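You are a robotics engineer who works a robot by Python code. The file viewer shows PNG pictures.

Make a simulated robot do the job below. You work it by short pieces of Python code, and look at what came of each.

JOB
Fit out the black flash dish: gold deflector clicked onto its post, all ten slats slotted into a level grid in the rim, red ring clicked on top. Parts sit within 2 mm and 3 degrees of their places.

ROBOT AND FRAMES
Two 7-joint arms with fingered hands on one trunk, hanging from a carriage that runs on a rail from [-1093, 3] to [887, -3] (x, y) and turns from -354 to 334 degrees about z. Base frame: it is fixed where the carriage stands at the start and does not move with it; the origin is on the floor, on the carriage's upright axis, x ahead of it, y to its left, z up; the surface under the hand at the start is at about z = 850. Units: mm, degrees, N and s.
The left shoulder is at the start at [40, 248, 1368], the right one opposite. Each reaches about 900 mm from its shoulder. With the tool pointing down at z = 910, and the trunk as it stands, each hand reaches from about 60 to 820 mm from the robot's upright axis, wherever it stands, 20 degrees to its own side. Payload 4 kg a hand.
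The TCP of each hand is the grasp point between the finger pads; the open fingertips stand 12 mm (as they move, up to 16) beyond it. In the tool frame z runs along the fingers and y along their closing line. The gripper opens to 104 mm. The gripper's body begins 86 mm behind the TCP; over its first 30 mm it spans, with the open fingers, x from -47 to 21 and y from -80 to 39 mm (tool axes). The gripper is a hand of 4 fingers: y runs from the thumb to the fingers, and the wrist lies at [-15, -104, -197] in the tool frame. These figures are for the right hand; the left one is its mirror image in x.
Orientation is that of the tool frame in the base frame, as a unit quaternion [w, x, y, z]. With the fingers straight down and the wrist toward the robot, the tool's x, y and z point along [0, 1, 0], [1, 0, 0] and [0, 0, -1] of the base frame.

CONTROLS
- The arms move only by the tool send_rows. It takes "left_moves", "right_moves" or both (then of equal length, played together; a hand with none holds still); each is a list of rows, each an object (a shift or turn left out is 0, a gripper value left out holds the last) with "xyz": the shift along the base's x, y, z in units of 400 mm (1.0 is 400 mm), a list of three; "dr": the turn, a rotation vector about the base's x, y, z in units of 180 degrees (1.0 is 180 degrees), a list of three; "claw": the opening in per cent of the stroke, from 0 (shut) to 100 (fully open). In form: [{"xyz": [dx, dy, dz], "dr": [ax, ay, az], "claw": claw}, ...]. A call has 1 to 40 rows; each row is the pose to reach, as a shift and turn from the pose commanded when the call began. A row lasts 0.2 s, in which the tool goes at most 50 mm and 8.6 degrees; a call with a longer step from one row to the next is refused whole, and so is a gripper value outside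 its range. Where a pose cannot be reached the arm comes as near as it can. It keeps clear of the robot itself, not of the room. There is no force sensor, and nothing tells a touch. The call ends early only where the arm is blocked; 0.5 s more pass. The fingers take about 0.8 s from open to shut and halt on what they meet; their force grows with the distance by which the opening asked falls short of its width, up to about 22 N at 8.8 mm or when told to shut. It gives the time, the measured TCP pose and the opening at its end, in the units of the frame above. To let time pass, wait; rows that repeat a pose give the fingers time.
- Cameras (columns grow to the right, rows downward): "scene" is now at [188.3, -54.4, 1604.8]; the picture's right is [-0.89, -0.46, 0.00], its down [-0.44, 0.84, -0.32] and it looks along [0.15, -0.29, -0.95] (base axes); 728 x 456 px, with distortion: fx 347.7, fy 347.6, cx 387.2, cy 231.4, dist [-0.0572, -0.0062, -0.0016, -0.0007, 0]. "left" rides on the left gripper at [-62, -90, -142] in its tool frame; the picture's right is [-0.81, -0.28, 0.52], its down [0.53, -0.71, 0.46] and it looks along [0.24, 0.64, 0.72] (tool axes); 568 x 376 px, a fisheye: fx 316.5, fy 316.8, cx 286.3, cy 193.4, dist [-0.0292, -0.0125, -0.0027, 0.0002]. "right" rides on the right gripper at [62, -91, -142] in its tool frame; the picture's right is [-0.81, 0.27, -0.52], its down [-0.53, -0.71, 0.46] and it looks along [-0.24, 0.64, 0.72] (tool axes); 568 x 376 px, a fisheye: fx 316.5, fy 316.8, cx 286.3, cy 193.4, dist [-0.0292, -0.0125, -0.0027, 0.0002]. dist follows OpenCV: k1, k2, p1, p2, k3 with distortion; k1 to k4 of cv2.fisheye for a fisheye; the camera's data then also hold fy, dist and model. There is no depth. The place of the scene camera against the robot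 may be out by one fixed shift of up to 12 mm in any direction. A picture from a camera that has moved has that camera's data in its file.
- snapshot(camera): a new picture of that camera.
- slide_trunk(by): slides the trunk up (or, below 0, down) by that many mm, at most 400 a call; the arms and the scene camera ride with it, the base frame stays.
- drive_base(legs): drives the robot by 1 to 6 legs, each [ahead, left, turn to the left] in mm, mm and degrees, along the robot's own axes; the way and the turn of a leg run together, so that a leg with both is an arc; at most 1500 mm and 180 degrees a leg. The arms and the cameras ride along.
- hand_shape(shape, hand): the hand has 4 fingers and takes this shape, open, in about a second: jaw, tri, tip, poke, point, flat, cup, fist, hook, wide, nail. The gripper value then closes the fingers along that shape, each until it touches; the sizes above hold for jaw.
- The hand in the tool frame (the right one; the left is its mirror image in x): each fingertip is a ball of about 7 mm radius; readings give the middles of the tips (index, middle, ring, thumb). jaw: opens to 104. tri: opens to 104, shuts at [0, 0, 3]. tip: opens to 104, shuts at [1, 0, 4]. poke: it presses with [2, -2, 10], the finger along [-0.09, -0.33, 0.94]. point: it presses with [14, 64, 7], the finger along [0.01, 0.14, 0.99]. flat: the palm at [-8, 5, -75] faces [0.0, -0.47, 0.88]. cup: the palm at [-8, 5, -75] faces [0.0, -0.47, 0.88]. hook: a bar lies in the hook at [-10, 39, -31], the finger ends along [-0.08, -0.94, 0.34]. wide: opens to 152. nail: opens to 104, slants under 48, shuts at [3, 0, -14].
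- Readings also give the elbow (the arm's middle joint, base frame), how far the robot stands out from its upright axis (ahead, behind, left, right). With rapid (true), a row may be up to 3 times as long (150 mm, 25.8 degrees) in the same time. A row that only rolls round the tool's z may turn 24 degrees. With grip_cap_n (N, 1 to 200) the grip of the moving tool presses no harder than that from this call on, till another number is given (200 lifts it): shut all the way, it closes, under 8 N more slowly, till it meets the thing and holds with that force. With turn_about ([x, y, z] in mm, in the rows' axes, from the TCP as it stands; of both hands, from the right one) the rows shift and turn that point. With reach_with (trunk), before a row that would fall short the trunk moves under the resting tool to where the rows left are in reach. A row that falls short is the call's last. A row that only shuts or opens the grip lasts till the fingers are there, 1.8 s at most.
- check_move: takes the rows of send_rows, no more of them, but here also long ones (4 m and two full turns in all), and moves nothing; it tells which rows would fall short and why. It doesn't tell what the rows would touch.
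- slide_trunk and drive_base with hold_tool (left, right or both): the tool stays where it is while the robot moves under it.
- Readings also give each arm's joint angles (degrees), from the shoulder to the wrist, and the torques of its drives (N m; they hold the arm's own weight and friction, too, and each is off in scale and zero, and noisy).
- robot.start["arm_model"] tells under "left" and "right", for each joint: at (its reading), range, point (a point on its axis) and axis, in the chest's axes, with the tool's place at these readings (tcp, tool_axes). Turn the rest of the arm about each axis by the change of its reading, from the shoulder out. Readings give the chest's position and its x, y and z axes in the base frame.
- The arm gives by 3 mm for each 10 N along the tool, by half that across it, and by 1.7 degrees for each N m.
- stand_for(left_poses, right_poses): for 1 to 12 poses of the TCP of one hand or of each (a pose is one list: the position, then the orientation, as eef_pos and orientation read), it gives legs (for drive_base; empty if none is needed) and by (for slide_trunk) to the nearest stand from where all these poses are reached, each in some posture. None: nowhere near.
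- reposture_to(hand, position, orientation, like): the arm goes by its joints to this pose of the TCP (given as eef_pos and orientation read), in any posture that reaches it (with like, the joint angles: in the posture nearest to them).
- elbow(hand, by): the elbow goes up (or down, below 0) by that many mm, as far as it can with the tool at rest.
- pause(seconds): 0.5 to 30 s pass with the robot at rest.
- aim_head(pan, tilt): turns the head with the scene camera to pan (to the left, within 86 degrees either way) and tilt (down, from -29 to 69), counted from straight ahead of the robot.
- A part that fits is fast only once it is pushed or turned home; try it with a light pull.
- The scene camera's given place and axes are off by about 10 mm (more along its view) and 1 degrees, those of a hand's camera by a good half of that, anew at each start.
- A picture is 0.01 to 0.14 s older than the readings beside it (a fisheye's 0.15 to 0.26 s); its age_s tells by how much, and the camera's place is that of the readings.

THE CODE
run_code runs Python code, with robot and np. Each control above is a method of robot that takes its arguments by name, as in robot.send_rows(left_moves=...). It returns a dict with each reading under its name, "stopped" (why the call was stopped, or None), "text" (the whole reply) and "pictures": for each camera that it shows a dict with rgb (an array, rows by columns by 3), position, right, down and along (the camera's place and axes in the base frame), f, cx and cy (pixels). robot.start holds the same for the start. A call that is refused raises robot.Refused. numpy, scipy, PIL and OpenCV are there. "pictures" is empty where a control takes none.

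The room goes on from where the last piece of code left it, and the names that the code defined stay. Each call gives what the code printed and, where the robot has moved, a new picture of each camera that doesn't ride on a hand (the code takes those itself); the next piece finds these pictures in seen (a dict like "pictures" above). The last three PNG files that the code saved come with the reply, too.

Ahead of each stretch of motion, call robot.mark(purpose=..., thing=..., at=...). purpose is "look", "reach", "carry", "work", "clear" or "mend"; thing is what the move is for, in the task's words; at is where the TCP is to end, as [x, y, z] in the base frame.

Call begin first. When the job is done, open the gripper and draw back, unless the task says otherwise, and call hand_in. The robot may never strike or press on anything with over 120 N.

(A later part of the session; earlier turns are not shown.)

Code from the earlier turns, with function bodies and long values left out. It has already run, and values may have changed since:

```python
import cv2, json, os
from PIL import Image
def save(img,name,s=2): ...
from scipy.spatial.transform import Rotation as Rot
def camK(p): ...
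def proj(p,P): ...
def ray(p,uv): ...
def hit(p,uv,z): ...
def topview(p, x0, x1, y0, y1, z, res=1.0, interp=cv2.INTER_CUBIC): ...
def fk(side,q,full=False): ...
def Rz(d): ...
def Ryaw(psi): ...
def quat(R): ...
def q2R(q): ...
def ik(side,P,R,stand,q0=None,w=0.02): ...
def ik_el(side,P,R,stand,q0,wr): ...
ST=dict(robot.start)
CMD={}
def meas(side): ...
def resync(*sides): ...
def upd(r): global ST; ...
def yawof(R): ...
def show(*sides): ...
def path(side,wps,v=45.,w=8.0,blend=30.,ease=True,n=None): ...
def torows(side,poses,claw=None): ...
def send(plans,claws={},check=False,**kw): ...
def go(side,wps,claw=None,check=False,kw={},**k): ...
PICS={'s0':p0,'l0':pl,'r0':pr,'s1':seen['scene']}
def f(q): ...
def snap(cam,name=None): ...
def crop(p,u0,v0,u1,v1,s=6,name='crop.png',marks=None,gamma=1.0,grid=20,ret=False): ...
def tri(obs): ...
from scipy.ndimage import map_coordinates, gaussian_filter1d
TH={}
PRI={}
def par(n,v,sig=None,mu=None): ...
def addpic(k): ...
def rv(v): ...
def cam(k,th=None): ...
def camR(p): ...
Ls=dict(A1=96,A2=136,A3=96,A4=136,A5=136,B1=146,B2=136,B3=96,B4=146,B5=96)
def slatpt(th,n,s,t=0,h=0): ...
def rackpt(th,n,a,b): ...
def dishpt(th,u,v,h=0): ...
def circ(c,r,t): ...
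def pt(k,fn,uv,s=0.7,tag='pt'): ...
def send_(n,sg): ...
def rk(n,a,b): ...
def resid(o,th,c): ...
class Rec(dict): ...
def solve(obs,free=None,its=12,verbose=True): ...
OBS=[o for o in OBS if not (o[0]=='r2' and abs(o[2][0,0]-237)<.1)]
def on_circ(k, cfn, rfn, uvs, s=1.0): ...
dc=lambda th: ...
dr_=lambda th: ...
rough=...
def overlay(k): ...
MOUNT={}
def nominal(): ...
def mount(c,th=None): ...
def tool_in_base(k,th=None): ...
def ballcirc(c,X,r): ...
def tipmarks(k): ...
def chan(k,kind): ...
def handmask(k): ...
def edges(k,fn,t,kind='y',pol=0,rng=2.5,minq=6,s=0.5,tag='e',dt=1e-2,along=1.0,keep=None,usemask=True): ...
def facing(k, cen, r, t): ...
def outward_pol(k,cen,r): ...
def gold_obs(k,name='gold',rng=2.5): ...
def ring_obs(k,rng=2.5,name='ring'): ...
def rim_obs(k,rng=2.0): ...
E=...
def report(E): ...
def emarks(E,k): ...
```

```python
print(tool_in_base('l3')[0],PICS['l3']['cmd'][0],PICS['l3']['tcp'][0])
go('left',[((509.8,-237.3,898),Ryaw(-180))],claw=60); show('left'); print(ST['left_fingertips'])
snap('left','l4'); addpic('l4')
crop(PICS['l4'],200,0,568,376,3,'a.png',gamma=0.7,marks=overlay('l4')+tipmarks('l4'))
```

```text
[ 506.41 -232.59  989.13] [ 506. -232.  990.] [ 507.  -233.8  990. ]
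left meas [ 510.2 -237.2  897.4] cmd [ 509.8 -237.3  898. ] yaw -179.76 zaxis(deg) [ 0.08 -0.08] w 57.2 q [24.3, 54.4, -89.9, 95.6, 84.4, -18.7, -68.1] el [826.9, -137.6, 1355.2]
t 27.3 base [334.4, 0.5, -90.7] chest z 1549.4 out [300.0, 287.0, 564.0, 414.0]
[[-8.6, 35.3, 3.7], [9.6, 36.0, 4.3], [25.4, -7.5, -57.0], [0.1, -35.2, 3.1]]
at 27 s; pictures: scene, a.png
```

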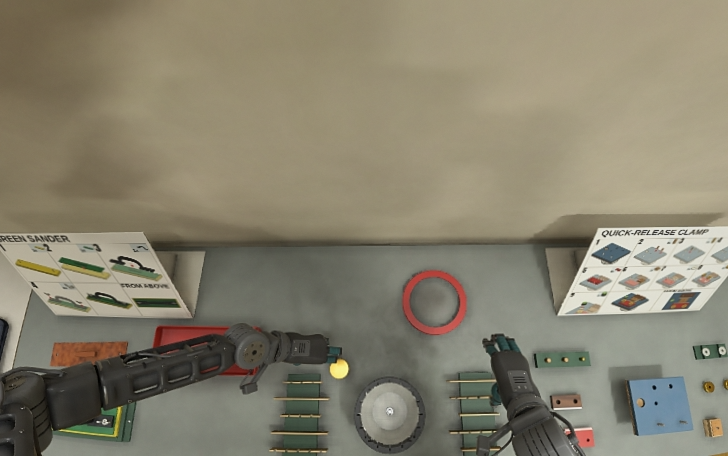

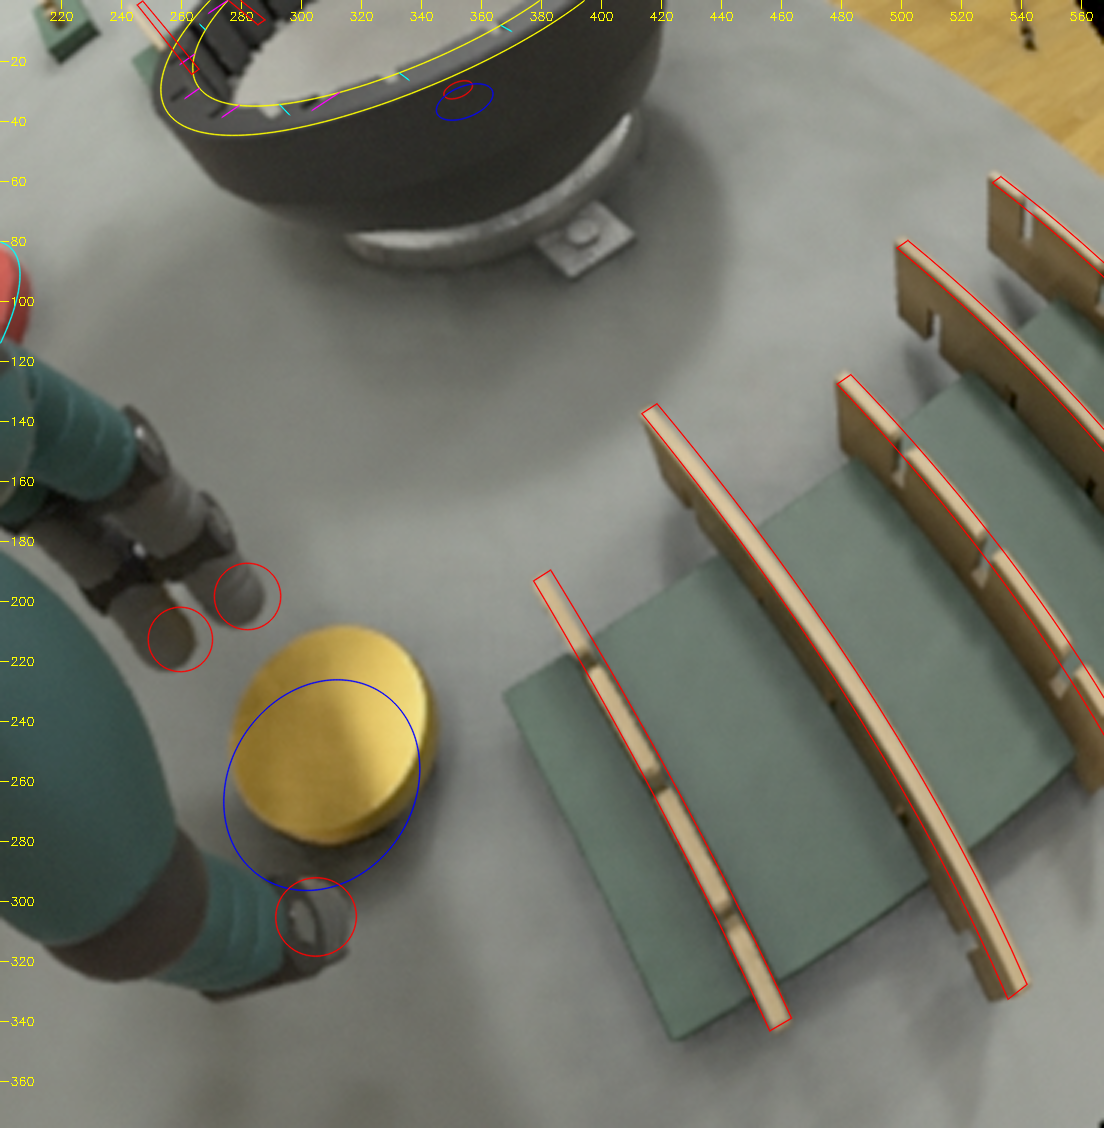

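```python
PICS['s5']=dict(seen['scene']); PICS['s5']['cam']='scene'
snap('left','l5'); addpic('l5'); snap('scene','s6'); snap('right','r5'); addpic('r5')
crop(PICS['l5'],200,0,568,376,3,'a.png',gamma=0.7,marks=overlay('l5')+tipmarks('l5'))
ims=[crop(PICS[k],260,310,400,420,4,ret=True) for k in ('s4','s5','s6')]
Image.fromarray(np.hstack(ims)).save('b.png')
save(PICS['r5']['rgb'],'c.png',2)
print(PICS['l4']['age_s'],PICS['s5']['age_s'])
```

```text
0.229 0.045
at 27 s; pictures: a.png, b.png, c.png
```

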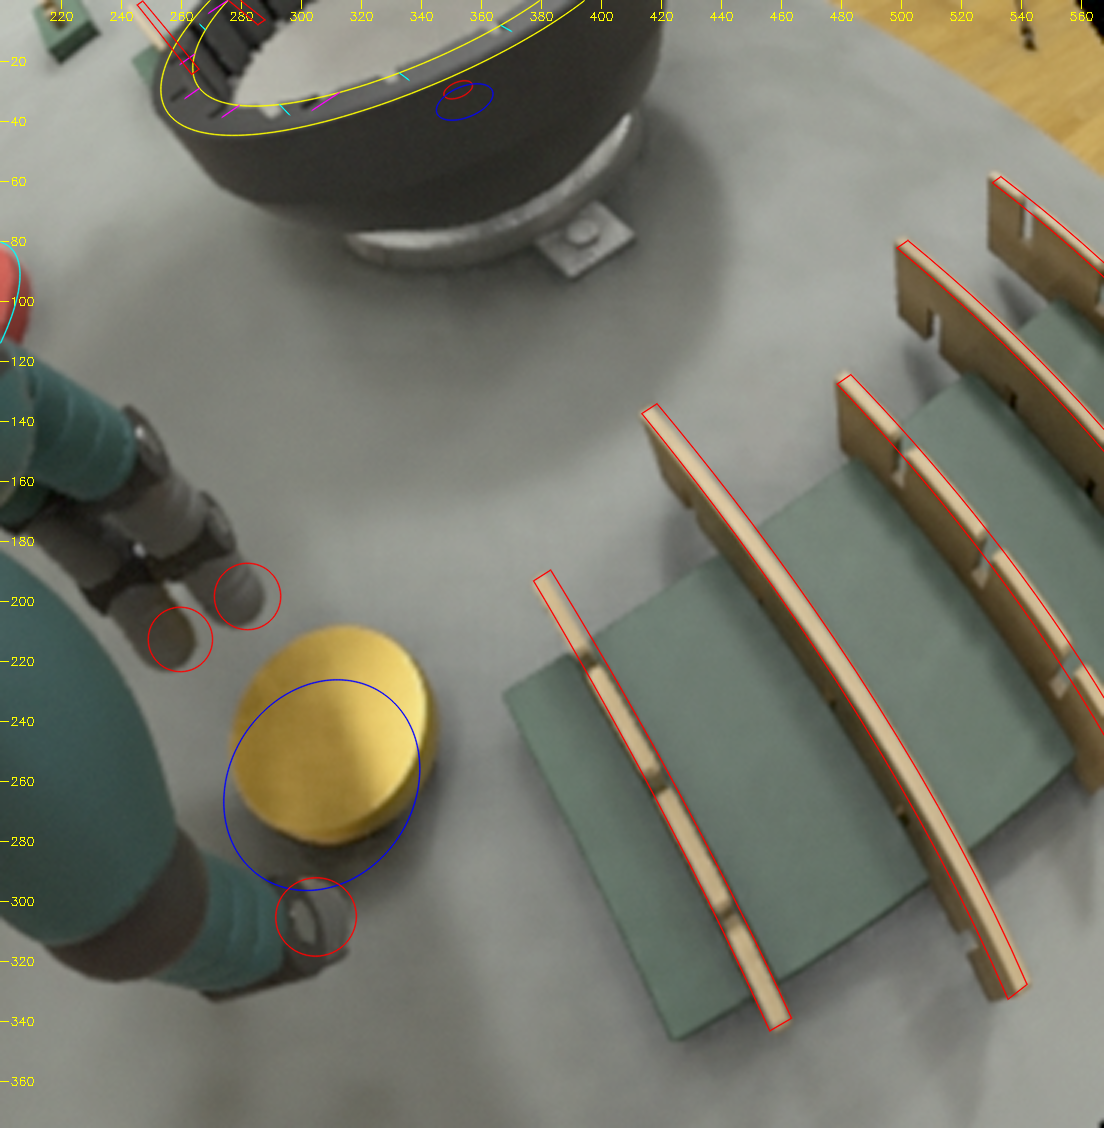

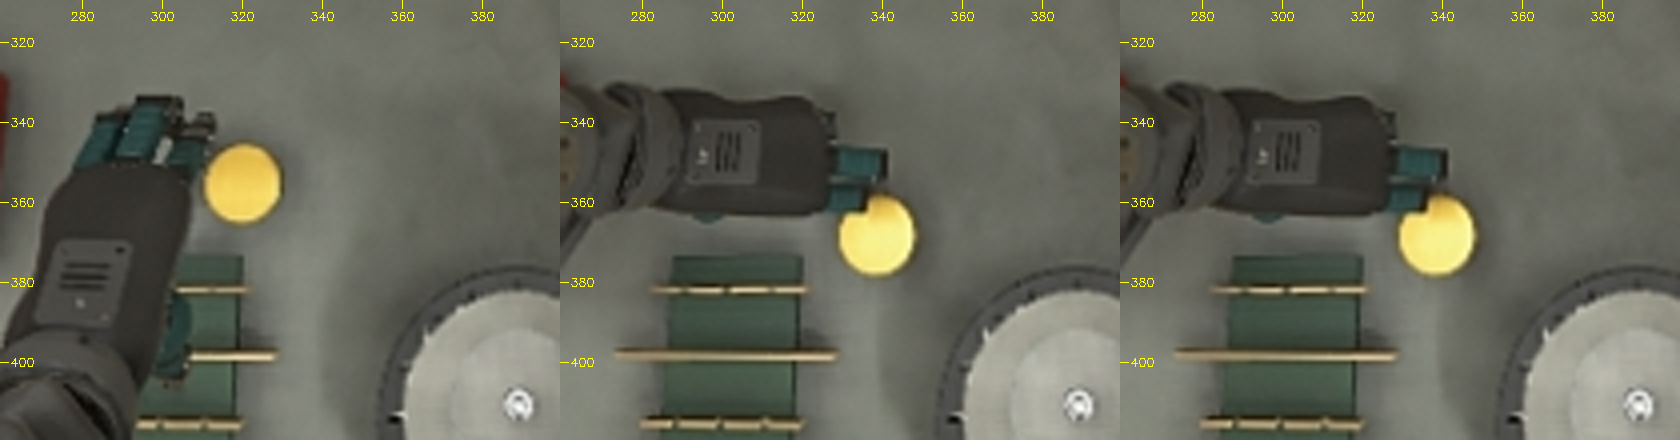

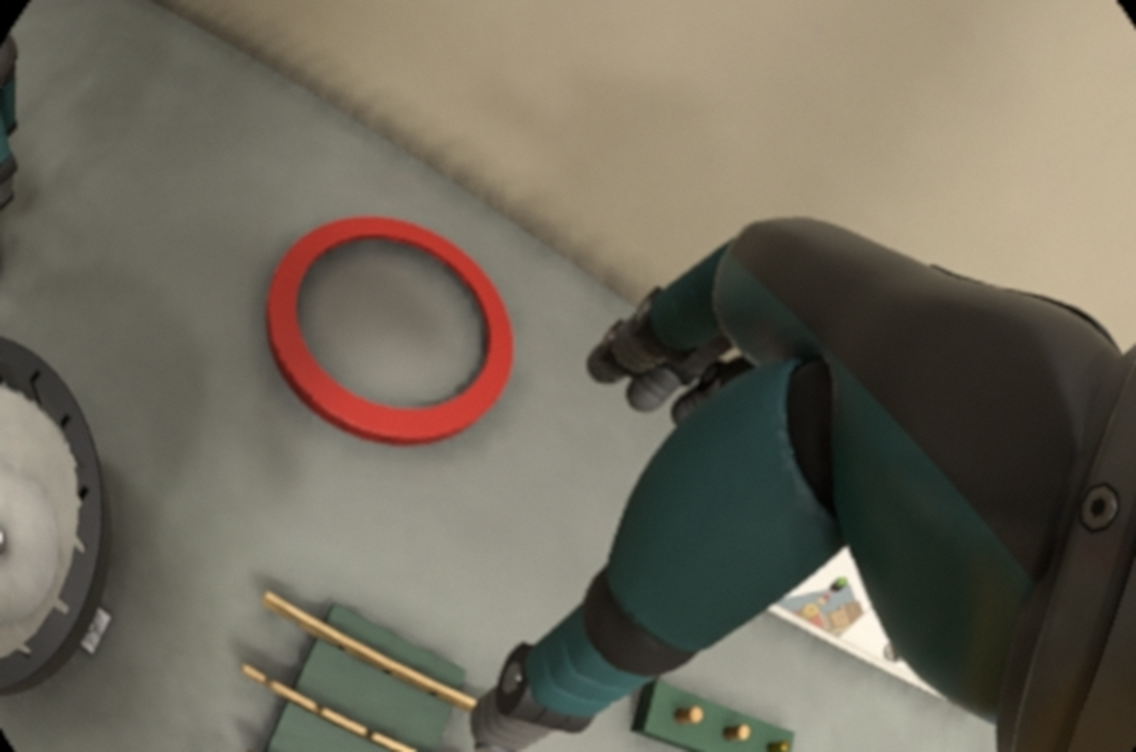

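```python
r=upd(robot.pause(seconds=0.5)); show('left')
snap('left','l6'); addpic('l6'); snap('scene','s7')
crop(PICS['l6'],200,0,568,376,3,'a.png',gamma=0.7,marks=overlay('l6')+tipmarks('l6'))
crop(PICS['s7'],260,310,400,420,6,'b.png')
print(hit(cam('l5'),(310,242),870.6), hit(PICS['s7'],[(338.5,368),(320,355)],870.6))
```

```text
left meas [ 510.2 -237.   897.7] cmd [ 509.8 -237.3  898. ] yaw -179.76 zaxis(deg) [ 0.08 -0.08] w 63.7 q [24.3, 54.4, -89.9, 95.7, 84.2, -18.7, -67.9] el [826.9, -137.6, 1355.2]
t 28.0 base [334.3, 0.5, -90.7] chest z 1549.3 out [300.0, 287.0, 564.0, 414.0]
[[ 500.33 -230.84  870.6 ]] [[ 450.9  -222.16  870.6 ]
 [ 498.38 -253.56  870.6 ]]
at 28 s; pictures: scene, a.png, b.png
```

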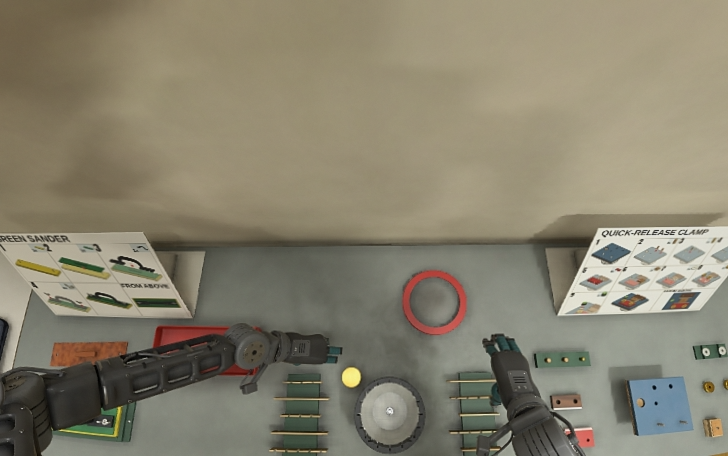

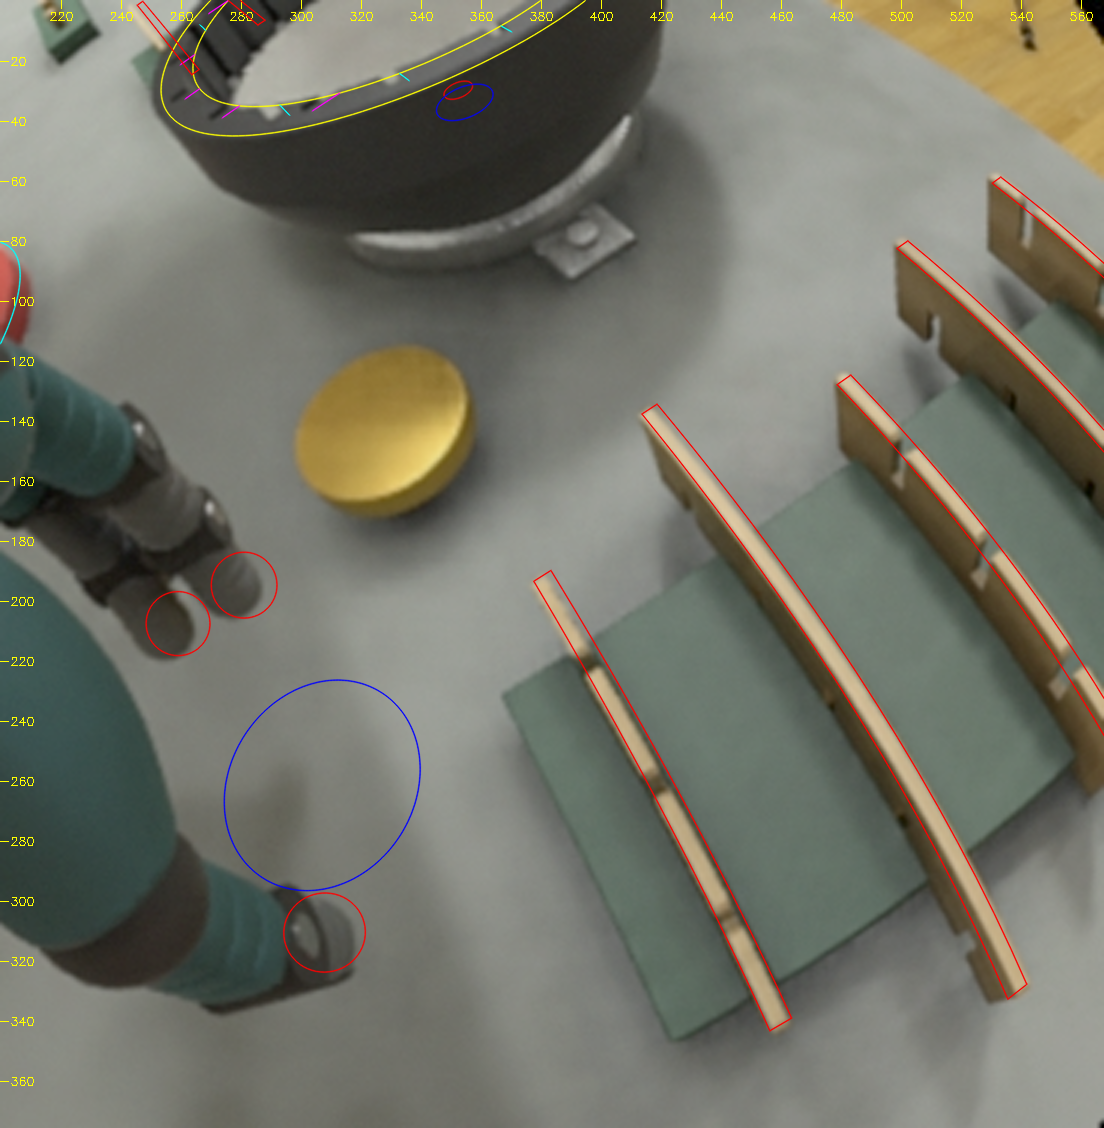

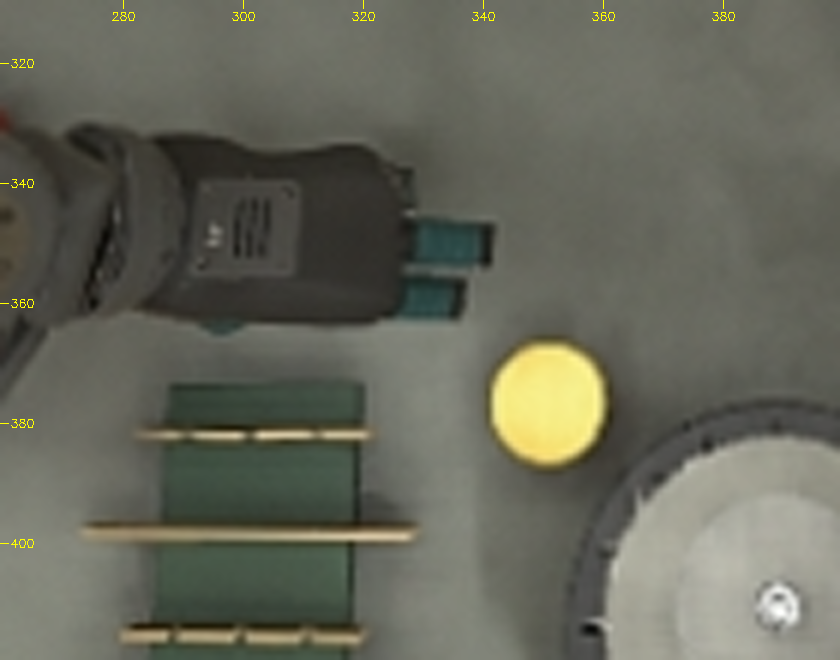

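```python
for k in ('l4','l5','r5'): 
    TH.pop('d_'+k); PRI.pop('d_'+k)
c=hit(cam('l6'),(327,141),870.6)[0]; print(c, hit(PICS['s7'],[(350.7,376.6),(320,355.3)],870.6))
par('gold2',[c[0],c[1],870.6,23.6])
NOTCH={'A1':('up',3),'A2':('dn',5),'A3':('up',3),'A4':('dn',5),'A5':('up',5),'B1':('dn',5),'B2':('up',5),'B3':('dn',3),'B4':('up',5),'B5':('dn',3)}
par('sh',[20],[5])
def slat_obs(k,n,rng=2.0,keepfn=None):
    L_=TH[n][3]; s=np.arange(-L_/2+3,L_/2-2.9,3.0); c=cam(k); out=[]
    if NOTCH[n][0]=='up':
        nn=NOTCH[n][1]//2; s=s[(np.abs((s+13.5)%27-13.5)>4.5)|(np.abs(s)>27*nn+5)]
    d=c['position']-slatpt(TH,n,s); d/=np.linalg.norm(d,axis=1)[:,None]; f=d@Rz(TH[n][2])[:,1]
    for sg in (1,-1):
        fn=lambda th,t,sg=sg:slatpt(th,n,t,sg*th['sz'][1]/2)
        uv=proj(c,fn(TH,s)); tg=proj(c,fn(TH,s+.1))-uv; po=np.sign((np.c_[-tg[:,1],tg[:,0]]*(uv-proj(c,slatpt(TH,n,s)))).sum())
        out+=edges(k,fn,s,'r',-po,rng,tag=n+('f' if sg*f.mean()<0 else 'n'),s=0.5 if sg*f.mean()<0 else 0.8,minq=8,keep=None if keepfn is None else keepfn(slatpt(TH,n,s)))
    return out
pt('l6',rk('rackA',-1,-1),(366.5,231),1.0); pt('l6',rk('rackA',1,-1),(424,346),1.0)
for n,sg,u,v in [('A1',-1,379.7,192),('A1',1,459,340.5),('A2',-1,415.5,136.5),('A2',1,538,330),('A3',-1,480.5,126),('A4',-1,500,81.5),('A5',-1,531,59.5)]: pt('l6',send_(n,sg),(u,v),1.0)
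solve(OBS+E,verbose=False)
def build():
    E=[]
    for k in ('l2','l3','r0','r1'): E+=gold_obs(k,rng=2)
    E+=gold_obs('l6','gold2',3)
    for k in ('l2','r2'): E+=ring_obs(k,2)
    for k in ('l2','l3','r1','r2','l6'): E+=rim_obs(k)
    for k in ('l3','l6','r0'):
        for n in ('A1','A2','A3','A4','A5'): E+=slat_obs(k,n)
    for n in ('A1','A2'): E+=slat_obs('l2',n)
    for n in ('B1','B2'): E+=slat_obs('r2',n)
    E.append(('l6',lambda th:np.r_[0,0,0]+cam('l6')['position']+ray(cam('l6'),(286,193))[0]*100,np.array([[286,193.]]),None,1e6,'x'))
    return E[:-1]
PRI['gold2']=(np.array([c[0],c[1],870.6,23.6]),np.array([50,50,.7,.15]))
for it in range(3):
    E=build(); solve(OBS+E,verbose=(it==2))
report([o for o in E if o[0]=='l6'])
t=np.linspace(0,2*np.pi,100)
crop(PICS['l6'],240,0,440,200,6,'a.png',gamma=0.7,marks=overlay('l6')+emarks(E,'l6')+[(proj(cam('l6'),circ(TH['gold2'],TH['gold2'][3],t)),(0,0,255),'l')])
print(tool_in_base('l6')[0],CMD['left'][0])
```

```text
[ 432.68 -188.74  870.6 ] [[ 420.23 -201.69  870.6 ]
 [ 498.35 -252.84  870.6 ]]
A1 [ 550.67 -175.85   -0.41   96.3 ] +- [0.73 0.65 0.15 0.61]
A2 [ 550.88 -137.82   -0.43  135.71] +- [0.72 0.64 0.14 0.69]
A3 [551.79 -99.67  -0.44  95.57] +- [0.74 0.65 0.18 0.76]
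A4 [552.12 -61.59  -0.45 134.66] +- [0.78 0.68 0.17 1.12]
A5 [552.22 -23.53  -0.48 134.02] +- [0.79 0.73 0.24 1.13]
B1 [ 119.41 -172.78   -0.34  150.49] +- [1.93 0.92 0.21 3.44]
B2 [ 119.98 -134.49   -0.35  138.62] +- [1.84 0.9  0.26 3.24]
B3 [119.7  -95.66  -0.    97.15] +- [5.16 1.85 1.   9.04]
B4 [120.5  -57.22  -0.01 146.75] +- [5.26 2.19 0.99 9.05]
d_l0 [-0.45 -0.42  0.17 -0.04  0.04 -0.03] +- [0.91 0.91 0.97 0.11 0.11 0.12]
d_l2 [ 1.33  0.17 -0.95 -0.04 -0.02 -0.31] +- [0.76 0.76 0.66 0.1  0.1  0.08]
d_l3 [-0.02  0.89  1.62  0.05 -0.01  0.67] +- [0.69 0.69 0.62 0.09 0.09 0.07]
d_l6 [-0.65 -0.01 -0.93 -0.07 -0.03 -0.34] +- [0.7  0.69 0.63 0.09 0.09 0.07]
d_r0 [-0.05 -0.66  0.29 -0.02  0.   -0.06] +- [0.86 0.82 0.87 0.1  0.1  0.1 ]
d_r1 [-0.24  0.32 -0.21  0.01 -0.02  0.09] +- [0.93 0.91 0.87 0.11 0.11 0.1 ]
d_r2 [ 0.02 -0.31 -0.25  0.01 -0.04 -0.01] +- [0.89 0.88 0.83 0.11 0.11 0.1 ]
dg [79.32 67.54 27.   73.  ] +- [   0.21    0.21 1000.   1000.  ]
dish [ 337.36 -108.41  930.78    0.  ] +- [ 0.54  0.57  1.47 10.  ]
gold [ 509.96 -238.24  868.78   23.29] +- [0.7  0.68 1.69 0.14]
gold2 [ 433.85 -187.18  870.75   23.62] +- [1.65 0.6  0.68 0.14]
gt [6.04] +- [0.52]
m_left [ 0.41  0.57  1.5  -0.52  0.52  0.22] +- [1.03 0.96 1.22 0.12 0.11 0.13]
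m_right [ 2.74 -0.    5.87  0.41 -0.21 -0.18] +- [1.17 1.23 1.35 0.16 0.15 0.15]
pin [880.86   5.   878.    10.  ] +- [   2.05 1000.   1000.   1000.  ]
rackA [551.4  -99.43 862.83  -0.41  78.94 189.7 ] +- [0.73 0.73 1.89 0.26 0.71 1.04]
rackB [121.47 -96.85 862.64   0.24  79.65 187.78] +- [1.8  1.31 2.14 0.62 1.51 2.12]
ring [ 213.13 -373.88  863.23   85.8    67.72] +- [1.08 1.46 1.86 0.45 0.39]
rt [12.84] +- [0.87]
sz [880.3    3.33] +- [1.53 0.04]
l6 gold 26 mean 0.00 sd 0.26 | l6 goldb 16 mean -0.08 sd 0.94 | l6 rimo 18 mean -0.16 sd 0.42 | l6 rimn 28 mean -0.20 sd 0.72 | l6 rimi 9 mean 0.02 sd 0.60 | l6 A1n 22 mean -0.37 sd 0.17 | l6 A1f 22 mean 0.09 sd 0.12 | l6 A2f 44 mean -0.10 sd 0.10 | l6 A2n 44 mean 0.33 sd 0.17 | l6 A3f 17 mean -0.06 sd 0.04 | l6 A3n 18 mean 0.22 sd 0.06 | l6 A4f 20 mean 0.01 sd 0.11 | l6 A4n 21 mean 0.10 sd 0.05 | l6 A5f 8 mean -0.05 sd 0.05 | l6 A5n 8 mean -0.01 sd 0.03 | 
[ 510.95 -237.93  897.61] [ 509.8 -237.3  898. ]
at 28 s; pictures: a.png
```

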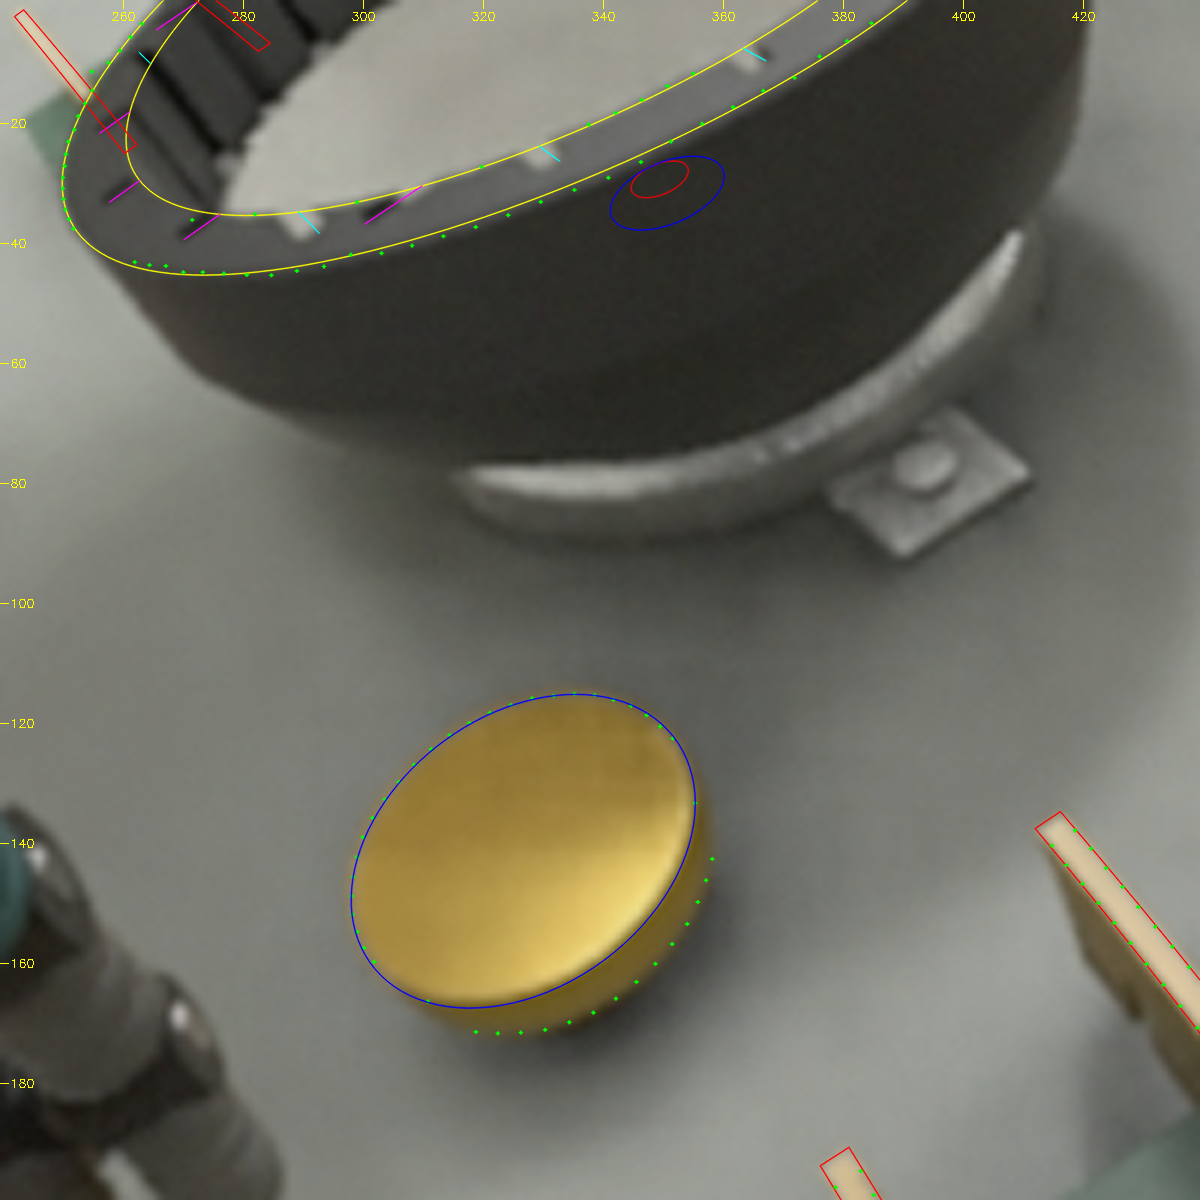

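```python
PRI['d_l3']=(np.zeros(6),np.array([3,3,3,.2,.2,2]))
PRI['gold2']=(np.array([434,-187,870.6,23.6]),np.array([50,50,50,50]))
def build():
    E=[]
    for k in ('l2','l3','r0','r1'): E+=gold_obs(k,rng=2)
    t=np.linspace(0,2*np.pi,48,endpoint=False); G=np.r_[TH['gold2'][:2],TH['gold'][2]]; po=outward_pol('l6',G,23)
    E+=edges('l6',lambda th,t:circ(np.r_[th['gold2'][:2],th['gold'][2]],th['gold'][3],t),t,'yel',-po,3,keep=facing('l6',G,23,t)<0,tag='gold',s=0.6)
    for k in ('l2','r2'): E+=ring_obs(k,2)
    for k in ('l2','l3','r1','r2','l6'): E+=rim_obs(k)
    for k in ('l3','l6','r0'):
        for n in ('A1','A2','A3','A4','A5'): E+=slat_obs(k,n)
    for n in ('A1','A2'): E+=slat_obs('l2',n)
    for n in ('B1','B2'): E+=slat_obs('r2',n)
    return E
for it in range(3):
    E=build(); solve(OBS+E,verbose=(it==2))
report([o for o in E if o[0]=='l6'])
print(tool_in_base('l6')[0],CMD['left'][0])
crop(PICS['l6'],440,40,568,280,5,'a.png',gamma=0.7,grid=10)
```

```text
A1 [ 550.5  -175.45   -0.34   96.26] +- [0.79 0.71 0.16 0.61]
A2 [ 550.68 -137.47   -0.37  135.55] +- [0.78 0.7  0.15 0.7 ]
A3 [551.55 -99.36  -0.36  95.39] +- [0.8  0.71 0.18 0.77]
A4 [551.76 -61.33  -0.35 134.26] +- [0.83 0.74 0.18 1.12]
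A5 [551.89 -23.33  -0.35 133.76] +- [0.84 0.79 0.24 1.14]
B1 [ 119.84 -172.78   -0.25  149.93] +- [1.91 0.92 0.22 3.4 ]
B2 [ 120.36 -134.6    -0.25  138.06] +- [1.85 0.91 0.27 3.25]
B3 [120.29 -96.21   0.    96.85] +- [5.16 1.85 1.   9.04]
B4 [121.14 -57.9   -0.   146.43] +- [5.26 2.19 0.99 9.05]
d_l0 [-0.28 -0.38  0.2  -0.04  0.02 -0.02] +- [0.91 0.91 0.97 0.11 0.11 0.12]
d_l2 [ 1.03  0.35 -0.28 -0.02 -0.   -0.01] +- [0.78 0.77 0.74 0.1  0.1  0.09]
d_l3 [-0.15  1.61  2.39  0.02 -0.01  1.07] +- [0.93 0.92 0.78 0.12 0.11 0.09]
d_l6 [-0.67  0.44 -0.16 -0.04 -0.02  0.  ] +- [0.85 0.85 0.74 0.1  0.1  0.09]
d_r0 [ 0.1  -0.49  0.22 -0.02 -0.01 -0.03] +- [0.87 0.83 0.87 0.1  0.1  0.1 ]
d_r1 [-0.21  0.16  0.09  0.   -0.    0.05] +- [0.93 0.91 0.88 0.11 0.11 0.1 ]
d_r2 [-0.01 -0.27 -0.33  0.01 -0.03  0.  ] +- [0.89 0.89 0.83 0.11 0.11 0.1 ]
dg [79.22 67.46 27.   73.  ] +- [   0.22    0.22 1000.   1000.  ]
dish [ 337.21 -108.29  933.58    0.  ] +- [ 0.57  0.59  2.88 10.  ]
gold [ 509.78 -238.    870.34   23.71] +- [0.76 0.74 2.99 0.15]
gold2 [ 429.79 -187.1   870.6    23.6 ] +- [ 0.91  0.64 50.   50.  ]
gt [3.08] +- [0.75]
m_left [-0.72 -0.51  0.14 -0.39  0.65  0.47] +- [1.62 1.5  2.13 0.13 0.12 0.14]
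m_right [ 4.31 -1.35  4.29  0.42 -0.31 -0.21] +- [1.67 1.61 2.16 0.16 0.15 0.16]
pin [883.67   5.   878.    10.  ] +- [   3.22 1000.   1000.   1000.  ]
rackA [551.14 -99.04 865.63  -0.36  78.96 189.67] +- [0.79 0.78 3.13 0.26 0.71 1.05]
rackB [121.66 -97.16 865.43   0.29  79.54 187.38] +- [1.8  1.32 3.29 0.62 1.51 2.12]
ring [ 213.55 -372.96  866.53   85.56   67.48] +- [1.1  1.49 3.12 0.46 0.39]
rt [12.77] +- [0.87]
sz [883.37   3.33] +- [2.93 0.04]
l6 gold 26 mean -0.01 sd 0.10 | l6 rimo 18 mean -0.13 sd 0.44 | l6 rimn 28 mean -0.17 sd 0.72 | l6 rimi 10 mean 0.08 sd 0.57 | l6 A1n 22 mean -0.37 sd 0.14 | l6 A1f 22 mean 0.10 sd 0.12 | l6 A2f 44 mean -0.11 sd 0.12 | l6 A2n 44 mean 0.33 sd 0.14 | l6 A3f 17 mean -0.08 sd 0.04 | l6 A3n 18 mean 0.21 sd 0.05 | l6 A4f 20 mean 0.02 sd 0.11 | l6 A4n 21 mean 0.09 sd 0.05 | l6 A5f 8 mean -0.03 sd 0.05 | l6 A5n 8 mean 0.02 sd 0.03 | 
[ 511.27 -237.94  898.37] [ 509.8 -237.3  898. ]
at 28 s; pictures: a.png
```

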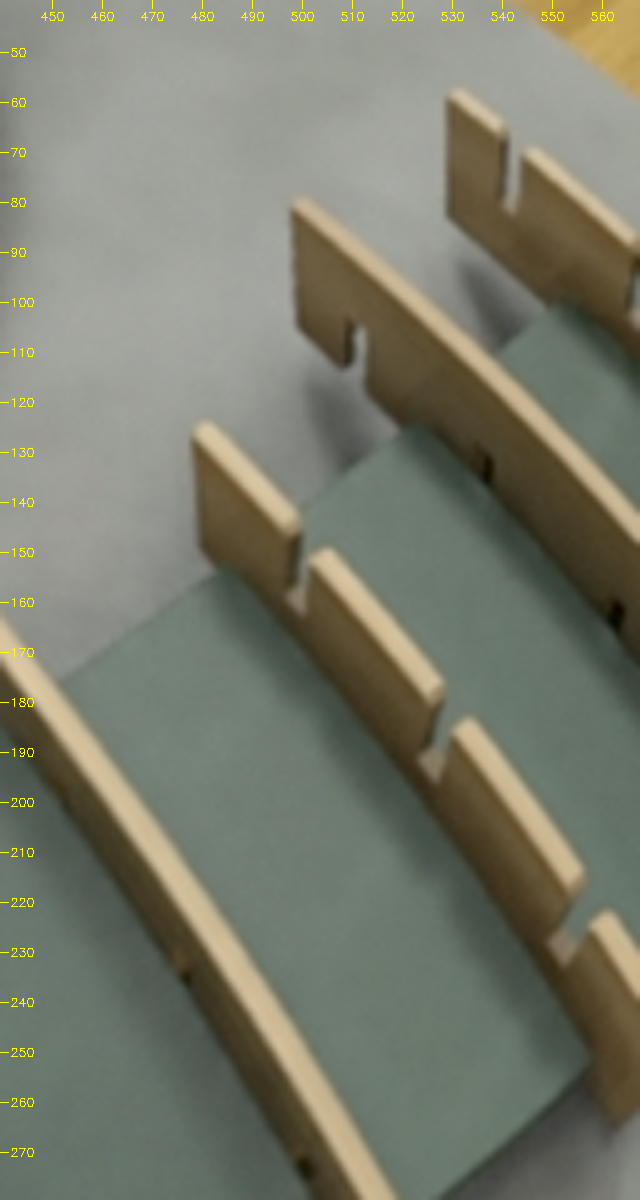

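```python
robot.mark(purpose='reach',thing='gold deflector',at=[429.5,-187,872])
def settle(): return upd(robot.pause(seconds=0.5))
def look(side,k,others=False):
    snap(side,k); addpic(k); return k
go('left',[((480,-212,906),Ryaw(-160)),((429,-186.8,895),Ryaw(-130))],claw=60,v=30); settle(); show('left')
look('left','l7')
t=np.linspace(0,2*np.pi,100)
crop(PICS['l7'],200,0,568,376,3,'a.png',gamma=0.7,marks=overlay('l7')+tipmarks('l7')+[(proj(cam('l7'),circ(np.r_[TH['gold2'][:2],TH['gold'][2]],TH['gold'][3],t)),(0,0,255),'l')])
```

```text
left meas [ 430.3 -187.1  894.2] cmd [ 429.  -186.8  895. ] yaw -129.99 zaxis(deg) [-0.08 -0.22] w 63.8 q [-34.4, 25.1, -33.1, 103.2, -4.1, -24.5, 4.3] el [706.7, 102.4, 1286.4]
t 30.6 base [334.3, 0.5, -90.7] chest z 1549.3 out [276.0, 287.0, 449.0, 414.0]
at 31 s; pictures: scene, a.png
```

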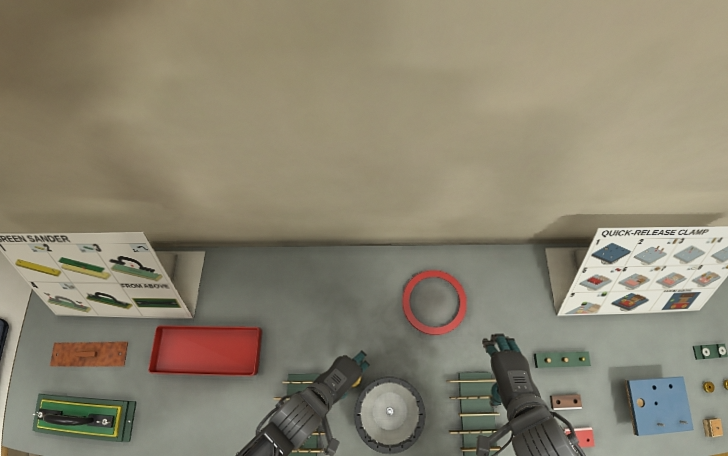

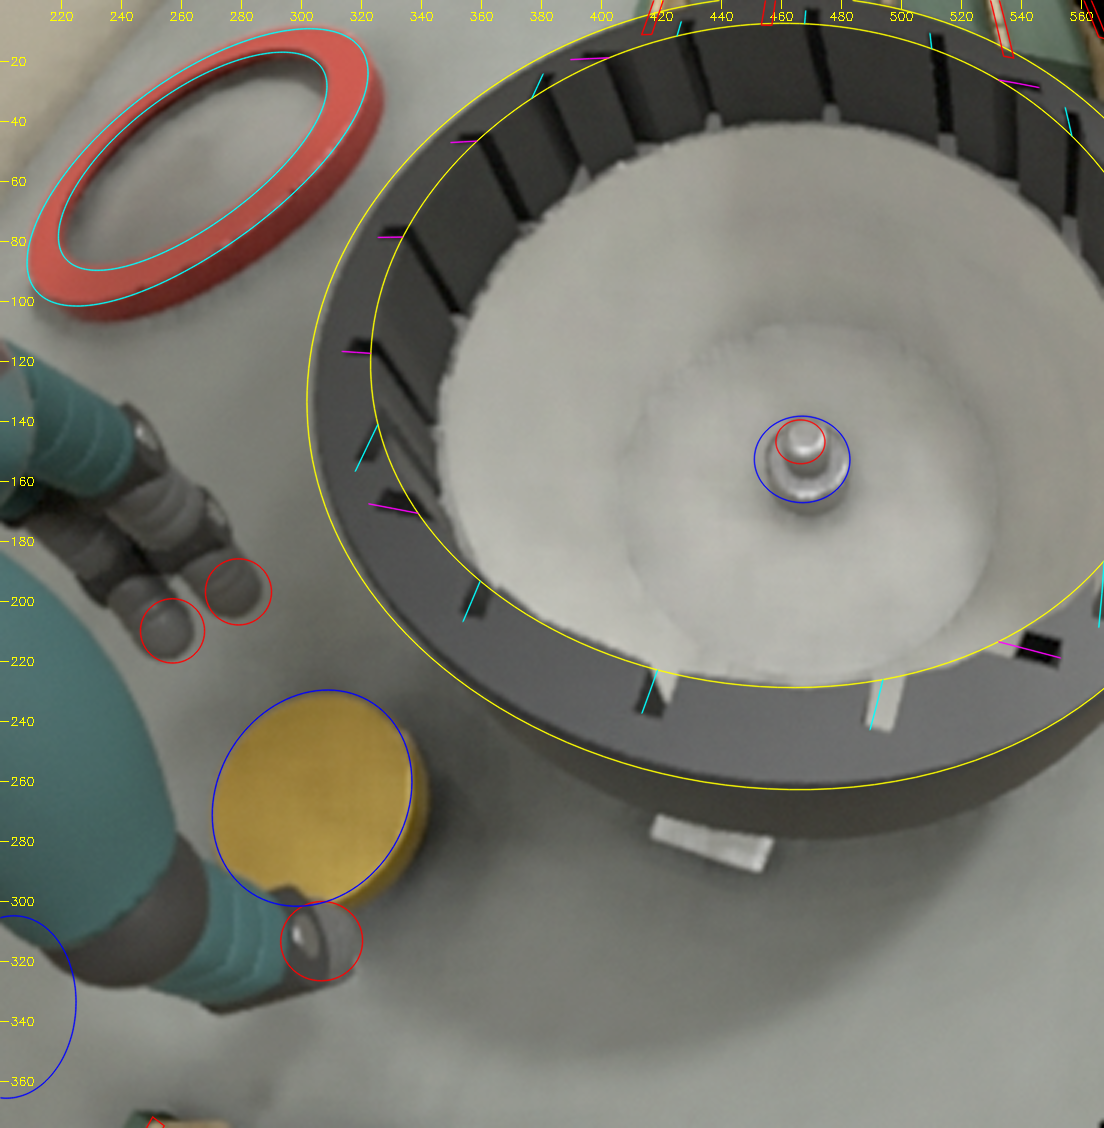

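```python
par('slot',[4.0,73,68,48.5],[1,3,3,3])   # width, half lengths for |j|=0,1,2
def slotpt(th,ax,j,sg,s,t,h=0):
    # ax 0: slat along dish u (base x) at v=j*pitch ; ax 1: along v at u=j*pitch. s along from centre, t across
    a=sg*np.asarray(s,float); b=j*th['dg'][2]+t
    return dishpt(th,a,b,h) if ax==0 else dishpt(th,b,a,h)
def slot_obs(k,rng=1.8,skip=(),mask=None):
    c=cam(k); out=[]; w=TH['slot'][0]
    for ax in (0,1):
      for j in range(-2,3):
        if (ax,j) in skip: continue
        for sg in (1,-1):
            e=TH['slot'][1+abs(j)]; X=slotpt(TH,ax,j,sg,e-2,0); dv=c['position']-X; D=np.linalg.norm(dv); mpp=D/316.
            uv=proj(c,X)[0]
            if not(5<uv[0]<562 and 5<uv[1]<370) or dv[2]/D<0.55: continue
            ac=Rz(TH['dish'][3])[:,1-ax]; al=Rz(TH['dish'][3])[:,ax]*sg
            for sd in (1,-1):
                b=j*TH['dg'][2]+sd*w/2; s0=np.sqrt(TH['dg'][1]**2-b*b); s=np.arange(s0+1.2*mpp+.5,e-1.2*mpp-.3,max(0.8,1.5*mpp))
                if len(s)==0: continue
                near=(dv@ac)*sd>0; wall=abs(dv@ac)/dv[2]*22/mpp
                if not near and wall<3: continue
                keep=None if mask is None else mask(proj(c,slotpt(TH,ax,j,sg,s,sd*w/2)))
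                out+=edges(k,lambda th,t,ax=ax,j=j,sg=sg,sd=sd:slotpt(th,ax,j,sg,t,sd*th['slot'][0]/2),s,'y',0,min(rng,1.6/mpp),minq=4,s=0.4,tag='slot%d,%d,%d,%d'%(ax,j,sg,sd),along=0.4,keep=keep)
            tt=np.array([-.6,.6]); keep=None if mask is None else mask(proj(c,slotpt(TH,ax,j,sg,e+0*tt,tt)))
            out+=edges(k,lambda th,t,ax=ax,j=j,sg=sg:slotpt(th,ax,j,sg,th['slot'][1+abs(j)]+0*t,t),tt,'y',0,rng,minq=4,s=0.6,tag='end%d,%d,%d'%(ax,j,sg),along=0.4,keep=keep)
    return out
def gold2_obs(k,rng=3):
    t=np.linspace(0,2*np.pi,48,endpoint=False); G=np.r_[TH['gold2'][:2],TH['gold'][2]]; po=outward_pol(k,G,23)
    return edges(k,lambda th,t:circ(np.r_[th['gold2'][:2],th['gold'][2]],th['gold'][3],t),t,'yel',-po,rng,keep=facing(k,G,23,t)<0,tag='gold',s=0.6)
for rng in (6,4):
    E7=rim_obs('l7',rng)+ring_obs('l7',rng)+gold2_obs('l7',rng); solve(OBS+E+E7,verbose=False)
for it in range(3):
    E7=rim_obs('l7',2)+ring_obs('l7',2)+gold2_obs('l7',2)+slot_obs('l7',3 if it==0 else 1.8)+slot_obs('l3',1.5)+slot_obs('l2',1.5)+slot_obs('r2',1.5)
    E=build(); solve(OBS+E+E7,verbose=['dish','dg','slot','m_left','m_right','pin','gold','gold2','ring','rt','sz','d_l7','d_l6','d_l2'] if it==2 else False)
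def slotmarks(k):
    c=cam(k); M=[]; w=TH['slot'][0]/2
    for ax in (0,1):
      for j in range(-2,3):
        for sg in (1,-1):
            e=TH['slot'][1+abs(j)]; p_=TH['dg'][2]; s0=[np.sqrt(TH['dg'][1]**2-(j*p_+t)**2) for t in(-w,w)]
            M.append((proj(c,slotpt(TH,ax,j,sg,np.array([s0[0],e,e,s0[1]]),np.array([-w,-w,w,w]))),(0,255,255),'l'))
    return M
def rimmarks(k):
    t=np.linspace(0,2*np.pi,200); return [(proj(cam(k),circ(TH['dish'],TH['dg'][i],t)),(255,255,0),'l') for i in (0,1)]
crop(PICS['l7'],390,110,568,290,7,'a.png',gamma=0.6,marks=rimmarks('l7')+slotmarks('l7')+emarks(E7,'l7'))
crop(PICS['l7'],290,0,460,220,6,'b.png',gamma=0.5,marks=rimmarks('l7')+slotmarks('l7')+emarks(E7,'l7'))
print(tool_in_base('l7')[0],CMD['left'][0])
```

```text
d_l2 [ 1.21  0.31 -0.12  0.01  0.01 -0.03] +- [0.67 0.68 0.63 0.08 0.08 0.07]
d_l6 [-0.49  0.94 -0.37 -0.08  0.02  0.05] +- [0.78 0.77 0.62 0.09 0.09 0.08]
d_l7 [ 0.32 -0.68  0.02  0.06  0.07 -0.02] +- [0.59 0.6  0.59 0.08 0.08 0.07]
dg [79.2  67.65 26.98 73.  ] +- [   0.2     0.18    0.07 1000.  ]
dish [ 336.95 -108.3   933.69   -0.45] +- [0.54 0.55 2.86 0.14]
gold [ 509.42 -238.01  871.22   23.55] +- [0.73 0.7  2.91 0.12]
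gold2 [ 430.57 -186.89  870.6    23.6 ] +- [ 0.62  0.6  50.   50.  ]
m_left [-1.82 -0.15  0.68 -0.27  0.87  0.41] +- [1.57 1.43 2.09 0.1  0.1  0.12]
m_right [ 3.85 -1.45  4.1   0.37 -0.21 -0.23] +- [1.61 1.55 2.13 0.14 0.13 0.15]
pin [883.59   5.   878.    10.  ] +- [   3.2 1000.  1000.  1000. ]
ring [ 212.75 -372.41  867.89   85.24   67.47] +- [1.01 1.2  2.94 0.34 0.3 ]
rt [13.49] +- [0.45]
slot [ 3.54 73.85 67.83 48.3 ] +- [0.04 0.22 0.19 0.15]
sz [884.3    3.31] +- [2.9  0.04]
[ 429.04 -187.4   895.05] [ 429.  -186.8  895. ]
at 31 s; pictures: a.png, b.png
```

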